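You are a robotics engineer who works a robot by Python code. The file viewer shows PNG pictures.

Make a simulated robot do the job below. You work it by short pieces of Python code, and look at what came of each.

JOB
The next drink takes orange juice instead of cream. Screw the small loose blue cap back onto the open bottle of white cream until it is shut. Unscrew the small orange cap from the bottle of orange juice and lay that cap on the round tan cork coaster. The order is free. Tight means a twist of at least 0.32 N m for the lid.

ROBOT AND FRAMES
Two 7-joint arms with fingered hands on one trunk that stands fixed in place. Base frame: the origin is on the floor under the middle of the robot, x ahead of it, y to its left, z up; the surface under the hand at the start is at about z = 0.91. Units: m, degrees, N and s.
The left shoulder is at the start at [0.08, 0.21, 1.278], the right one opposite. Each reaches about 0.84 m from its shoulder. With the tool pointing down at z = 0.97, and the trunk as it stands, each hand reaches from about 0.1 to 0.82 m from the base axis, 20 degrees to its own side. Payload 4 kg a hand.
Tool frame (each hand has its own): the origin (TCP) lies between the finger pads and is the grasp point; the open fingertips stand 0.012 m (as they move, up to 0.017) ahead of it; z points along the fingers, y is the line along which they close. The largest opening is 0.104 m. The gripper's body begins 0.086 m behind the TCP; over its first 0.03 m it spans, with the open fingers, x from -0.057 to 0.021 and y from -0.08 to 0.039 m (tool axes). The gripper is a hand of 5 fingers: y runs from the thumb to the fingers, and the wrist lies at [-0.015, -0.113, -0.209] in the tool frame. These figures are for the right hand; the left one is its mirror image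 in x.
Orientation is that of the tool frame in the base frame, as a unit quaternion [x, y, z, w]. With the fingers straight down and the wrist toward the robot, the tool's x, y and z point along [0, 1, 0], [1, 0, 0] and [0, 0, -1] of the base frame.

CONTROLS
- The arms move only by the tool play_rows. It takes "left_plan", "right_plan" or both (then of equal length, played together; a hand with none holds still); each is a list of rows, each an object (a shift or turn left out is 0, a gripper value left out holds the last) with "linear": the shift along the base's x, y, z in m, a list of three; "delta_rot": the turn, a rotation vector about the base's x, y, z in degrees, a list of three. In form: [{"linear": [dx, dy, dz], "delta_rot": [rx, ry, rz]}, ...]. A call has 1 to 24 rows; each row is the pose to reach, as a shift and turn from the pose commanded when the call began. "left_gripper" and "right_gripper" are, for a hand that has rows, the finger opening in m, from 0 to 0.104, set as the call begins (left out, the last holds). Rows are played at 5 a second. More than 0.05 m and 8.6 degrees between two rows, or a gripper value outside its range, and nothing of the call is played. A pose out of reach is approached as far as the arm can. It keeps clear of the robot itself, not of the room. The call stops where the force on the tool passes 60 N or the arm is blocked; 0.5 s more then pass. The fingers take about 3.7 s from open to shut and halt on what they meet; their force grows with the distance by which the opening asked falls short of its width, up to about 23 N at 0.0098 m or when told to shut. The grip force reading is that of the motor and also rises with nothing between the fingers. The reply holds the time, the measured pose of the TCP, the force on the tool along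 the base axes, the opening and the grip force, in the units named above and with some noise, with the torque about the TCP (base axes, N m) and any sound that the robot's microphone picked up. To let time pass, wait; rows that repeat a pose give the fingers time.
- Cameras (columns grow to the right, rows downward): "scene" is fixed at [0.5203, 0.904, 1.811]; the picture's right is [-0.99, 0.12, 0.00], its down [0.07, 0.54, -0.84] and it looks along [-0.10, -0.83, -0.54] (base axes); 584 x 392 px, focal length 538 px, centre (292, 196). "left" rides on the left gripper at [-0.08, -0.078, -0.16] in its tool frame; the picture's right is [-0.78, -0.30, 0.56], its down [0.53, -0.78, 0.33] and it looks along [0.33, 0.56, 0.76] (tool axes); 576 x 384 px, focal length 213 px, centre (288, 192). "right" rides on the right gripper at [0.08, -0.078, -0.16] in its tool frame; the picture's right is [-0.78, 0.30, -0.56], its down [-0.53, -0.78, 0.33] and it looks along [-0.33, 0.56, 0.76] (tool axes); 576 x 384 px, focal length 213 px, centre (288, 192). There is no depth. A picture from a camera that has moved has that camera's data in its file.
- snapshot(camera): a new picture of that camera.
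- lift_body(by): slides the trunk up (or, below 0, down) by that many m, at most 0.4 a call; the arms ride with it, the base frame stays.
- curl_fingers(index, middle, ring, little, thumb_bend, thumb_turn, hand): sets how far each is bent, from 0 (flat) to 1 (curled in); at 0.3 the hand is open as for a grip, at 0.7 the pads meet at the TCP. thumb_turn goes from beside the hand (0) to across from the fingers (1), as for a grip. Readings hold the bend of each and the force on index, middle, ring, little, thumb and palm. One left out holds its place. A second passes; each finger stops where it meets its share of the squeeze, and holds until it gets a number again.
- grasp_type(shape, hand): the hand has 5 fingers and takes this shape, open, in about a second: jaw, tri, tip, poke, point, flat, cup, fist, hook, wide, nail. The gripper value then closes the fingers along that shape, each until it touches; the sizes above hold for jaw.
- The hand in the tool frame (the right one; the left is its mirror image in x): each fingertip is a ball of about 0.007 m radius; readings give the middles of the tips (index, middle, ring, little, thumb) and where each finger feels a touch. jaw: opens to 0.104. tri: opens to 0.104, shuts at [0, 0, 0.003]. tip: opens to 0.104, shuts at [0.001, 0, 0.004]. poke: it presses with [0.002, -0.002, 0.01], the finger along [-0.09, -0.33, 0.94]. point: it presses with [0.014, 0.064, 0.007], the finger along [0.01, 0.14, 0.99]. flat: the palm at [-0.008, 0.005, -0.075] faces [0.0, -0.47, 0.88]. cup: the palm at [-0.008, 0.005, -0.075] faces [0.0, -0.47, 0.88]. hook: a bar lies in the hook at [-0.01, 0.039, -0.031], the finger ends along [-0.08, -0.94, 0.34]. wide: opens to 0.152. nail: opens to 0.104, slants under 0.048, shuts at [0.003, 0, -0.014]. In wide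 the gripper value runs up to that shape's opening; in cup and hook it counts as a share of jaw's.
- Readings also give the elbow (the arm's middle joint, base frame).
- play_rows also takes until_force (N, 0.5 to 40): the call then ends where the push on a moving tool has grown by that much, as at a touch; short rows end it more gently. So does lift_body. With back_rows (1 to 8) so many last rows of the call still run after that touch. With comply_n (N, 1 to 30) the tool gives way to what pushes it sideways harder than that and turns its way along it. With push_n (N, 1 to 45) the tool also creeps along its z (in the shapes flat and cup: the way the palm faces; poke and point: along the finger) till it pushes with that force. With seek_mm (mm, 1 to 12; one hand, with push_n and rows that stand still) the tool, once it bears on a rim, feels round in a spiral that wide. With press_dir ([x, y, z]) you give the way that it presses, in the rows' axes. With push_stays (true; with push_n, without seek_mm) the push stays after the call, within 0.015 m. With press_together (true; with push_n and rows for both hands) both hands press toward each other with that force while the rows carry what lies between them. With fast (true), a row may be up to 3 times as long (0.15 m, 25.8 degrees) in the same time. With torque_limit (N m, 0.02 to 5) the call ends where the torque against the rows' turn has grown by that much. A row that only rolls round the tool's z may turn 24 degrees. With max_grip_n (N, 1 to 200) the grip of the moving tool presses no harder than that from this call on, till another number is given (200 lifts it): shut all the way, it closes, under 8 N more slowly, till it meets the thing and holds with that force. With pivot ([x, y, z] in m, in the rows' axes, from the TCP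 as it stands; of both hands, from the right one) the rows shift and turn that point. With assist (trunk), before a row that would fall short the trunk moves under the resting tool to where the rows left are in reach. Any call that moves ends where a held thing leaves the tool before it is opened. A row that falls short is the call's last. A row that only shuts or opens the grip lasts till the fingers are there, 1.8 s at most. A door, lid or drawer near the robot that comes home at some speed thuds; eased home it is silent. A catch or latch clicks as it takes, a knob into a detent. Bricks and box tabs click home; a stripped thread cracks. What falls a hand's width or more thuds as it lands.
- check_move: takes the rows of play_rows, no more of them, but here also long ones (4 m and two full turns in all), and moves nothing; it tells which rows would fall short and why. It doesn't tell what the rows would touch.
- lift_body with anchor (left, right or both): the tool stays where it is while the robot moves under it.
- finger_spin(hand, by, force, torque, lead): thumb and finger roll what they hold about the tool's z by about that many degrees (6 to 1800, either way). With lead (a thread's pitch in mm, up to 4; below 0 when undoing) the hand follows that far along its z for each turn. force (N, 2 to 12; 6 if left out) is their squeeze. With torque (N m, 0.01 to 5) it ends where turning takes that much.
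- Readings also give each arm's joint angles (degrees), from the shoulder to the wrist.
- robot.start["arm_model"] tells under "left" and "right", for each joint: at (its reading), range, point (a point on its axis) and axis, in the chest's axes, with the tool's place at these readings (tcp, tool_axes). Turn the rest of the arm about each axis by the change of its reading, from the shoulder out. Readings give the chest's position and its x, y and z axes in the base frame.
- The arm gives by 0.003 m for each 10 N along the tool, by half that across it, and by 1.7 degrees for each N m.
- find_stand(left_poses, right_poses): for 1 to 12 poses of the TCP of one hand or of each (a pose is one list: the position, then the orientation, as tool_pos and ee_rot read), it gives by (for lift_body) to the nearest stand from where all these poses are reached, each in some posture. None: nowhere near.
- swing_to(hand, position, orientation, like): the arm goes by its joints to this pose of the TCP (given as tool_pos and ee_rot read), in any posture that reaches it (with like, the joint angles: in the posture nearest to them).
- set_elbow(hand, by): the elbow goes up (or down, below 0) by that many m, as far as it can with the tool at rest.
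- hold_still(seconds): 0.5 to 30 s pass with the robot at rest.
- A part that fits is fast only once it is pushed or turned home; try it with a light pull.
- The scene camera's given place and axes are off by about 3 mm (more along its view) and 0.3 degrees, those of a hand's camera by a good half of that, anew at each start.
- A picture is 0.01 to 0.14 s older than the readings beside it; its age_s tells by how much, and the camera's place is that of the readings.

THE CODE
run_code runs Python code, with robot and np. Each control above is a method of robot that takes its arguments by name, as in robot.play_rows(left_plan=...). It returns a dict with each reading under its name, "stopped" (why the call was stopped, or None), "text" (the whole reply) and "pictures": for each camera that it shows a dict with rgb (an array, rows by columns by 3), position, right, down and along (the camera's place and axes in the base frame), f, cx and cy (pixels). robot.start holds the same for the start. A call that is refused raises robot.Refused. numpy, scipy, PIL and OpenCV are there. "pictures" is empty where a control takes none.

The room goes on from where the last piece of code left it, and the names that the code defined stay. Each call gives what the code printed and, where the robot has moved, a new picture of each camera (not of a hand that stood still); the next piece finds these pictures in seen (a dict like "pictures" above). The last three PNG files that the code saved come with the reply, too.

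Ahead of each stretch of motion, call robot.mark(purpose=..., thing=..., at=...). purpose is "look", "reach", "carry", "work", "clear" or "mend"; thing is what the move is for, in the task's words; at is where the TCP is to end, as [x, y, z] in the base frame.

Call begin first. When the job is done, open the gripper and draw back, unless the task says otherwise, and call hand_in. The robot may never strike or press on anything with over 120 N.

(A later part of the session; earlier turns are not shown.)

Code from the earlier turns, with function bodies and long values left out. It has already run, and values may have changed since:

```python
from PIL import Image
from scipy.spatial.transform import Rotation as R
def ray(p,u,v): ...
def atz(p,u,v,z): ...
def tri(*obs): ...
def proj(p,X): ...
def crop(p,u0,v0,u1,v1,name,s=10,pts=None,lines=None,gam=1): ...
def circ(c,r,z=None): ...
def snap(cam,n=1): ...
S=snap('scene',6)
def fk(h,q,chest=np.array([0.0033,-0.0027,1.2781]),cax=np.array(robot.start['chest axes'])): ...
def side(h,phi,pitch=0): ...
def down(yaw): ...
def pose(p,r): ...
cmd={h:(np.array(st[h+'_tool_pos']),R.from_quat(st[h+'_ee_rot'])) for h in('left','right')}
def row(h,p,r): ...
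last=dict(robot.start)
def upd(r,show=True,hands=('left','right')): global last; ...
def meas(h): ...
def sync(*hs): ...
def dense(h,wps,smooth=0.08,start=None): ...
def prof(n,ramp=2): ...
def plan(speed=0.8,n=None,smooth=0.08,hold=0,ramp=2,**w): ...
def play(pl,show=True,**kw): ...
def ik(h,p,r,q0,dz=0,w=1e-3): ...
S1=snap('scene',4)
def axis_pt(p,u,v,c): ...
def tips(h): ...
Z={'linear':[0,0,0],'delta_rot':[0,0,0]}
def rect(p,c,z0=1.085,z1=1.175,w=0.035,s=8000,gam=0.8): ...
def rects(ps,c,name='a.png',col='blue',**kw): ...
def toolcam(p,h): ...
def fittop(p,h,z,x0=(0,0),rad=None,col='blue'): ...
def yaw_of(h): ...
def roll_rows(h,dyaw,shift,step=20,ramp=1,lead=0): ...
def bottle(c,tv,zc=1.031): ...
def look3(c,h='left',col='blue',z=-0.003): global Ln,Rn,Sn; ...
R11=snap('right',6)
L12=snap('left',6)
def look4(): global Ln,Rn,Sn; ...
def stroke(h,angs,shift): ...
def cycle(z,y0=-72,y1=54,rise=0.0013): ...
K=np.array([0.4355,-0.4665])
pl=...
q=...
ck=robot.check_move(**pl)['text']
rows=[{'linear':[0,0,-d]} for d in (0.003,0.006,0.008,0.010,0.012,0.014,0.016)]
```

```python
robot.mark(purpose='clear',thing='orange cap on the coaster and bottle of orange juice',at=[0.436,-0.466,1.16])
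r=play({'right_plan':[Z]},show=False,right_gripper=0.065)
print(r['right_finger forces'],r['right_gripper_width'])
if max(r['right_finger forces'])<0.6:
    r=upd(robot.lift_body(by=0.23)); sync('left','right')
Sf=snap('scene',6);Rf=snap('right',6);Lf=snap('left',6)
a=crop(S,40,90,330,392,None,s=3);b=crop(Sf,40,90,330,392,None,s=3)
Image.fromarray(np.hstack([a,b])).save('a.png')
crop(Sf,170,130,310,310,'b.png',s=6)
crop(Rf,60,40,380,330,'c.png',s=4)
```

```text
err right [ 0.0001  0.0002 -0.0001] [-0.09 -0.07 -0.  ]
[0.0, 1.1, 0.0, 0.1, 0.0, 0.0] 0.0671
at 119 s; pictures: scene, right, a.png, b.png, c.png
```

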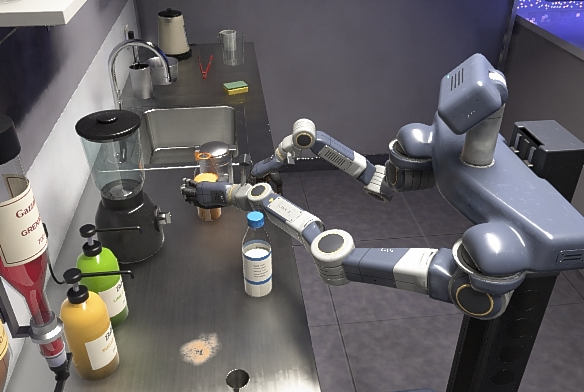

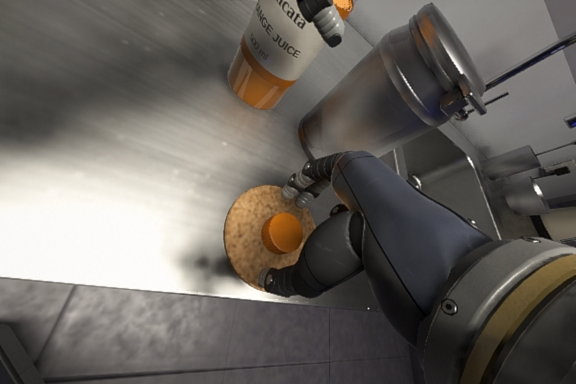

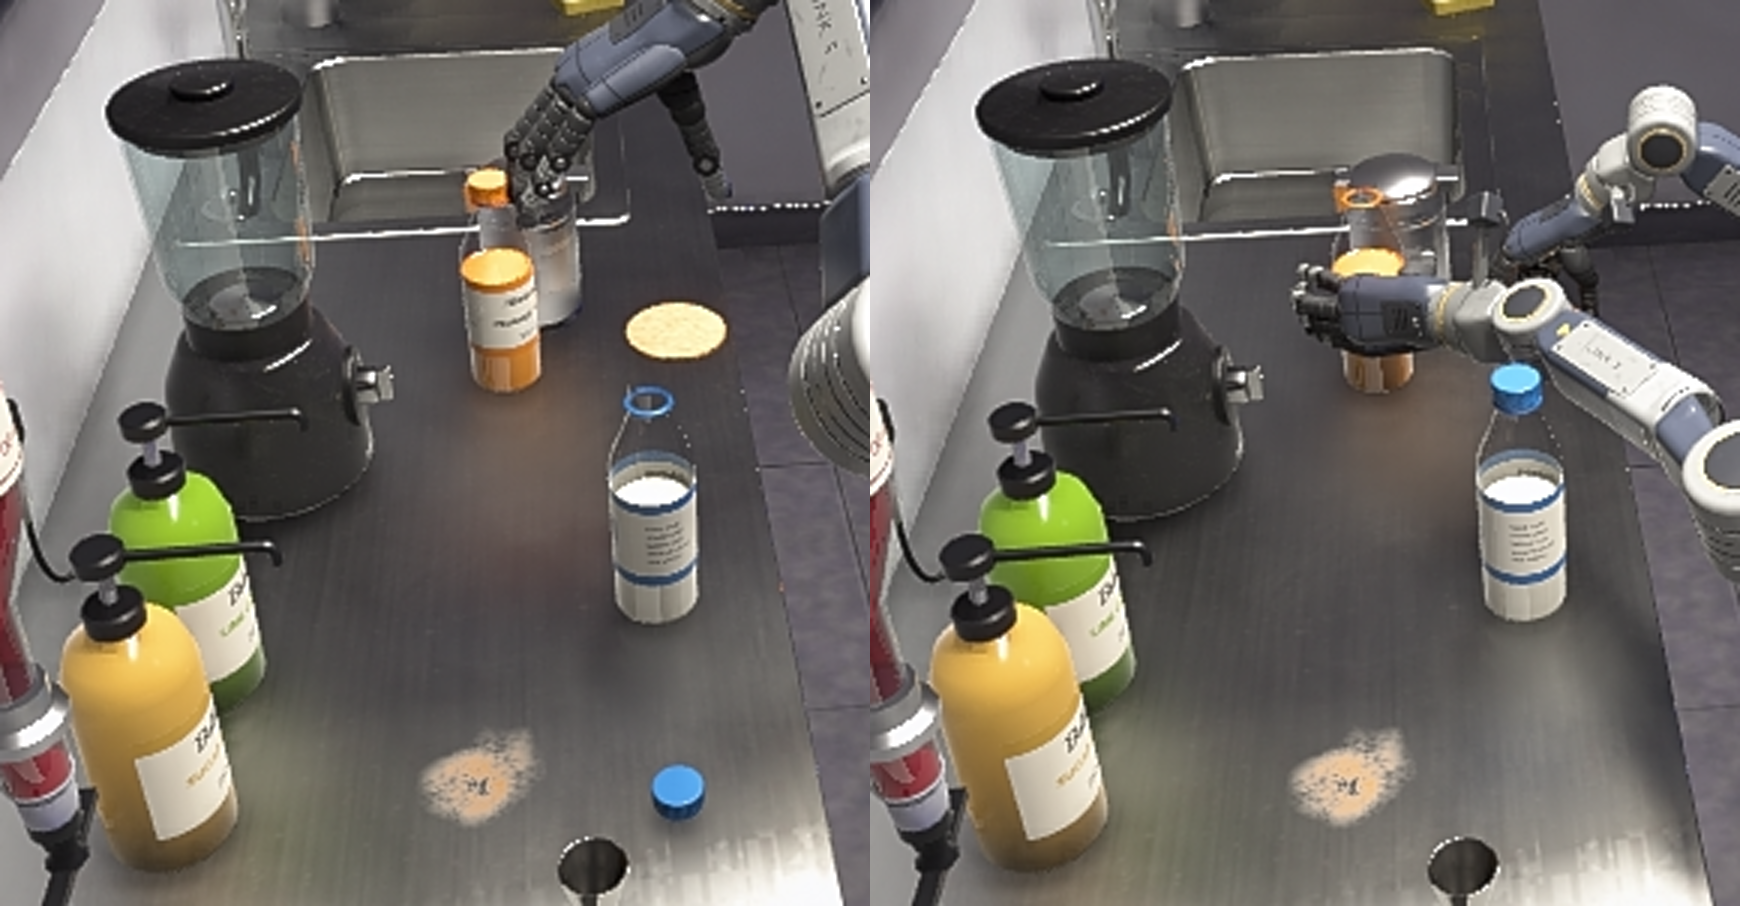

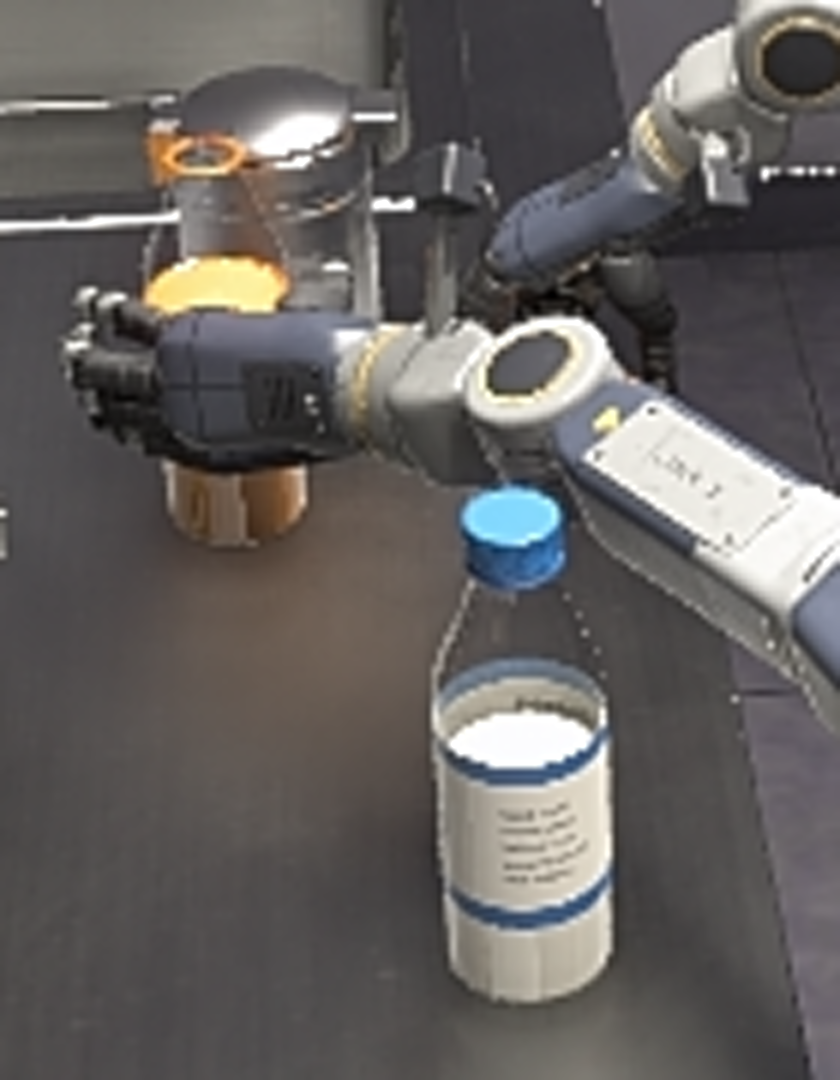

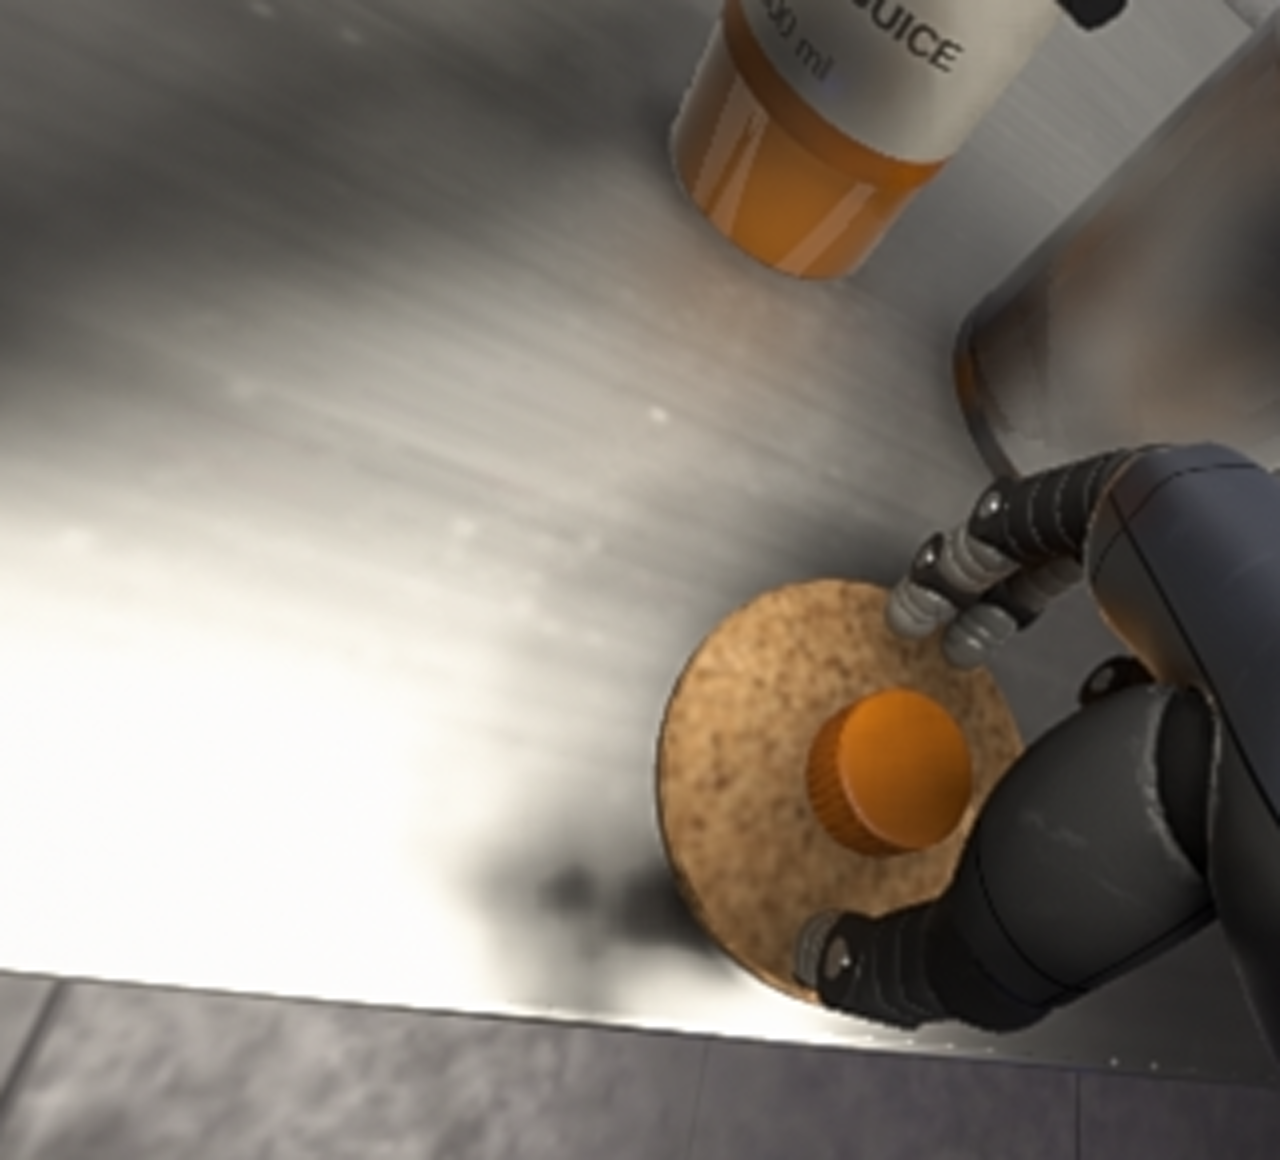

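```python
print(last.get('right_touch'))
r=upd(robot.lift_body(by=0.23)); sync('left','right')
Sf=snap('scene',6);Rf=snap('right',6);Lf=snap('left',6)
a=crop(S1,40,90,330,392,None,s=3);b=crop(Sf,40,90,330,392,None,s=3)
Image.fromarray(np.hstack([a,b])).save('a.png')
Image.fromarray(np.hstack([crop(S,170,130,310,310,None,s=5),crop(Sf,170,130,310,310,None,s=5)])).save('b.png')
crop(Rf,100,90,380,330,'c.png',s=4)
```

```text
[None, [-0.013, 0.042, 0.0119], None, None, None]
t 124.8 stopped None
  left {'tool_pos': [0.6067, -0.4163, 1.2584], 'ee_rot': [0.502, 0.61, -0.39, 0.473], 'ft_force': [-0.1, 0.0, 0.4], 'torque': [-0.04, -0.03, 0.01], 'gripper_width': 0.0953, 'grip_force': 0.0, 'shape': 'jaw', 'bend': [0.31, 0.3, 0.3, 0.3, 0.36, 0.98], 'finger forces': [0.0, 0.1, 0.0, 0.1, 0.2, 0.0], 'fingertips': [[-0.006, 0.0568, 0.0029], [0.0107, 0.059, 0.004], [0.0263, 0.0596, -0.0001], [0.0426, 0.0575, -0.0193], [0.0, -0.0585, 0.0009]], 'joint angles': [-39.9, 79.9, -76.1, 20.4, 4.1, -19.7, 153.4], 'elbow': [0.3192, 0.0367, 1.3153]}
  right {'tool_pos': [0.4353, -0.4671, 1.1567], 'ee_rot': [0.792, 0.611, 0.003, -0.002], 'ft_force': [0.3, -0.4, -0.5], 'torque': [0.01, 0.02, 0.0], 'gripper_width': 0.0659, 'grip_force': 0.0, 'shape': 'tri', 'bend': [0.45, 0.45, 0.95, 0.96, 0.44, 0.99], 'finger forces': [0.1, 0.0, 0.1, 0.0, 0.1, 0.1], 'fingertips': [[0.0086, 0.0392, 0.0035], [-0.0088, 0.0385, 0.0041], [-0.025, -0.0068, -0.0547], [-0.0361, -0.009, -0.0622], [0.0, -0.0413, 0.003]], 'joint angles': [86.5, 54.1, -56.8, 103.5, 50.0, -87.9, 8.1], 'elbow': [0.079, -0.4457, 1.1904]}
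   {'trunk travel left (down, up)': [-0.748, 0.092], 'chest position': [0.0047, -0.0033, 1.3731]}
at 125 s; pictures: scene, right, left, a.png, b.png, c.png
```

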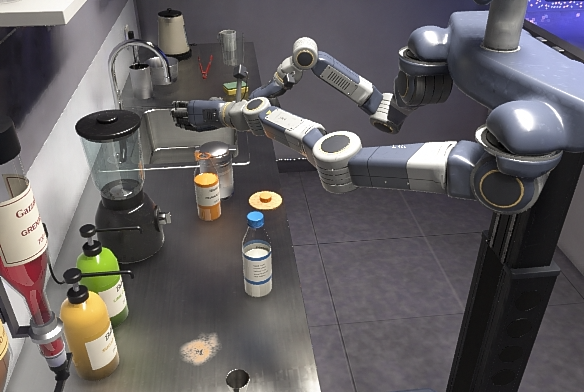

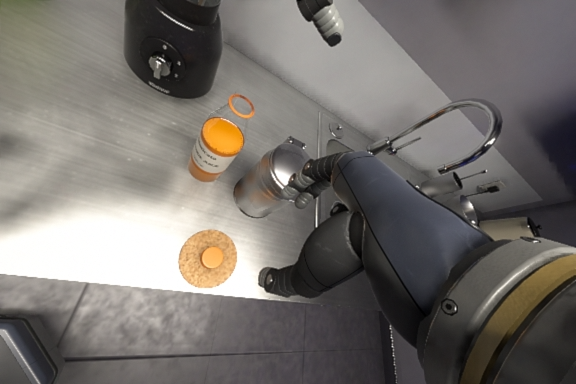

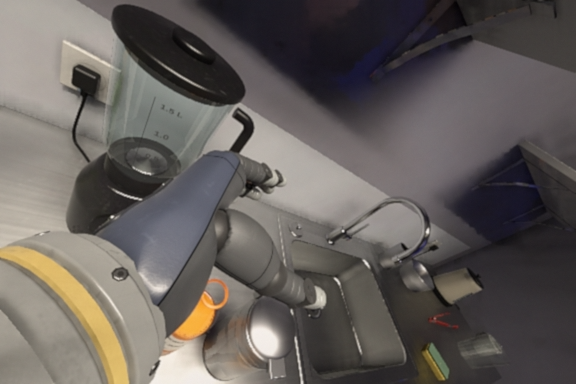

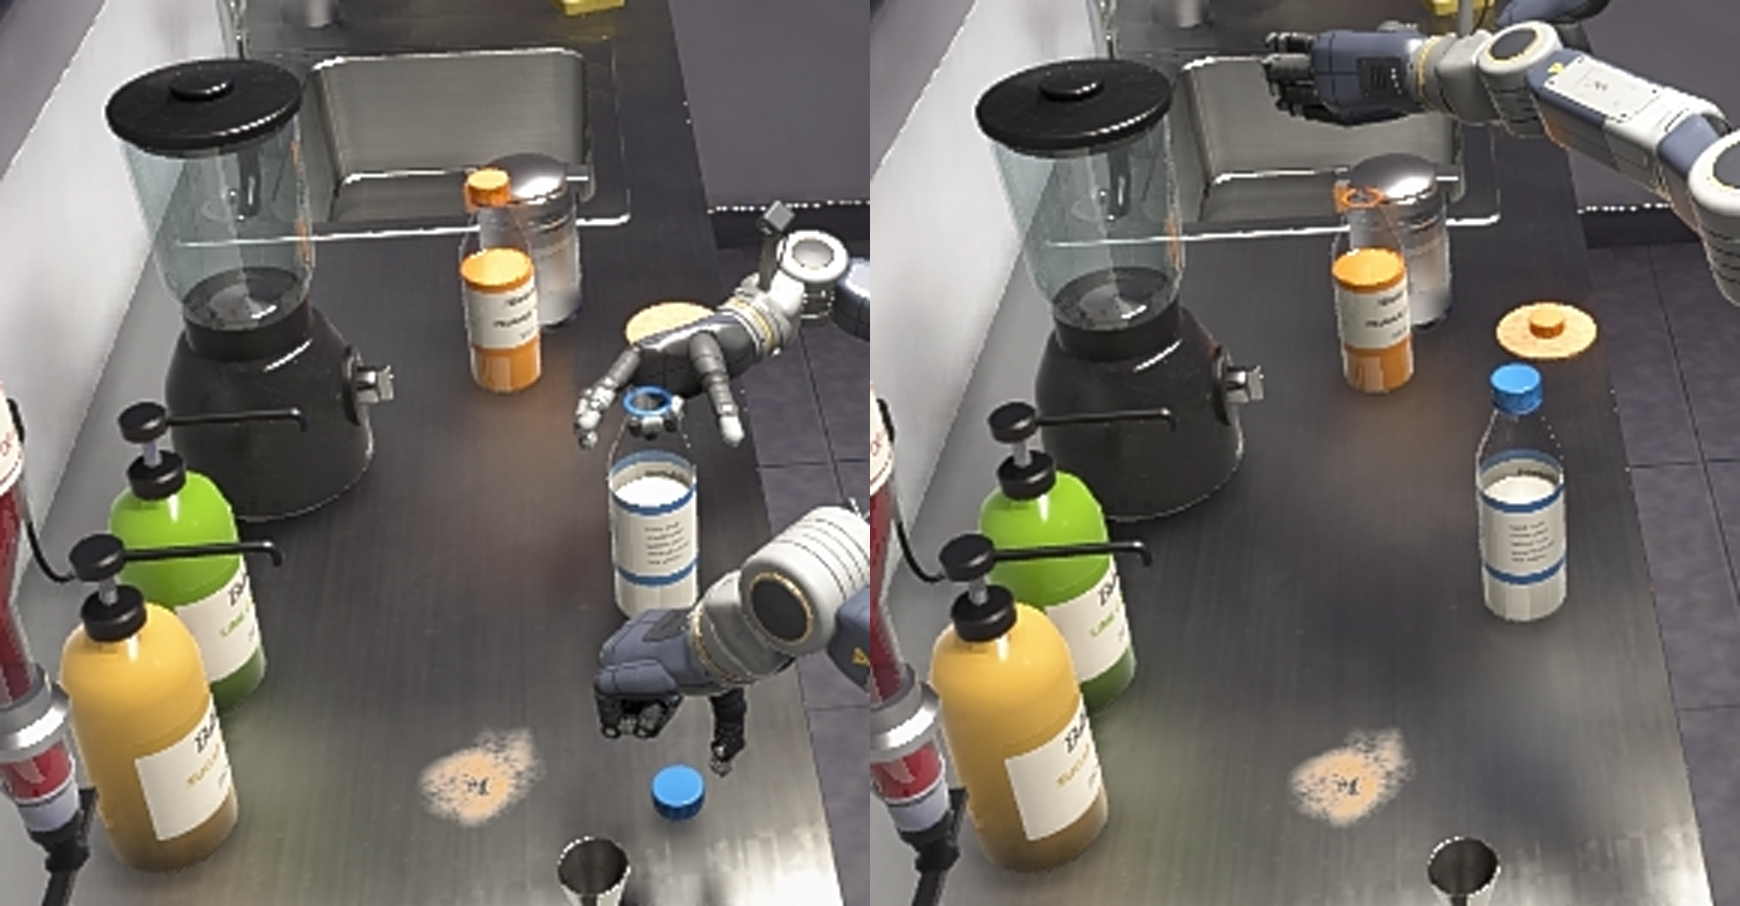

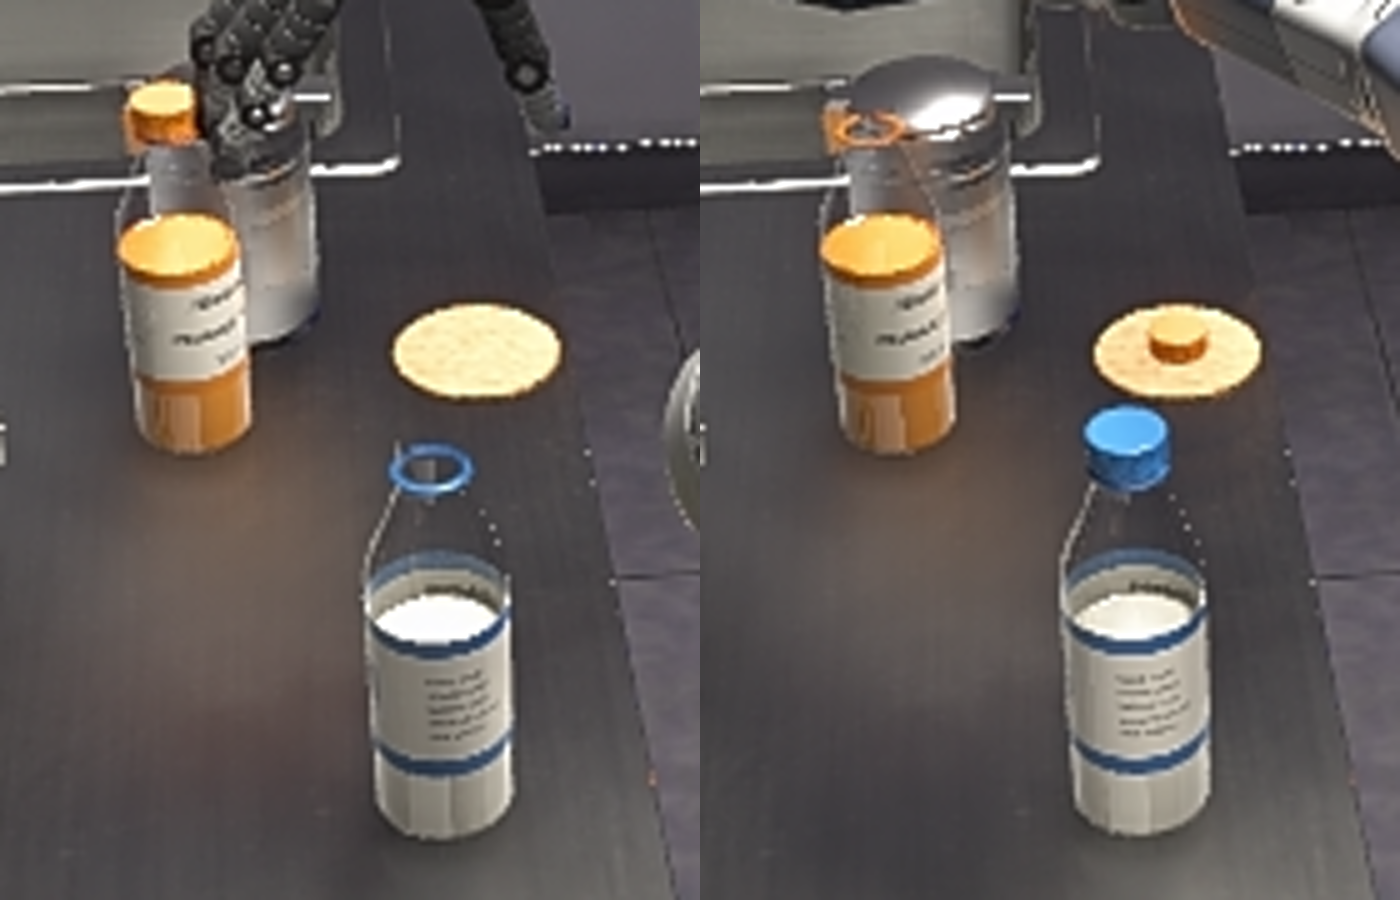

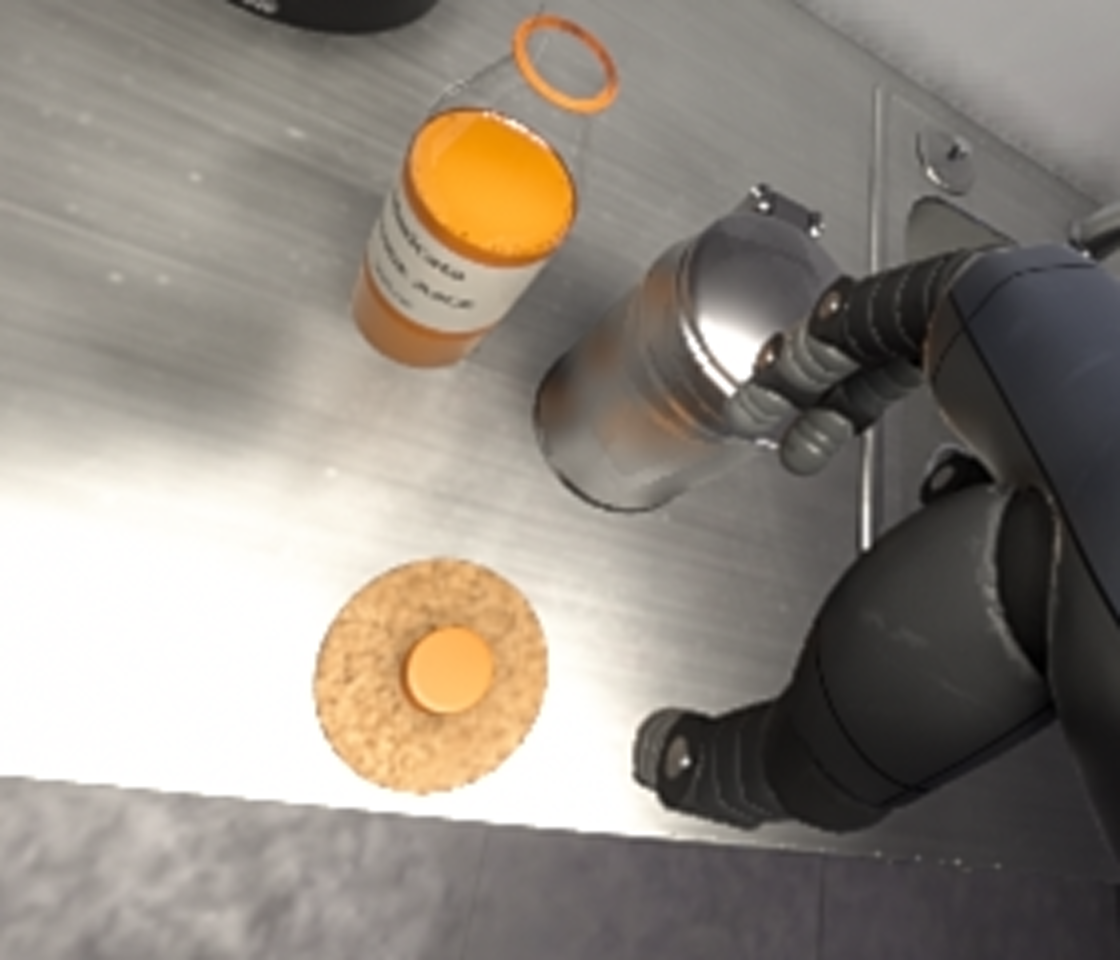

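Request:
hand_in()

```text
Handed in.
```

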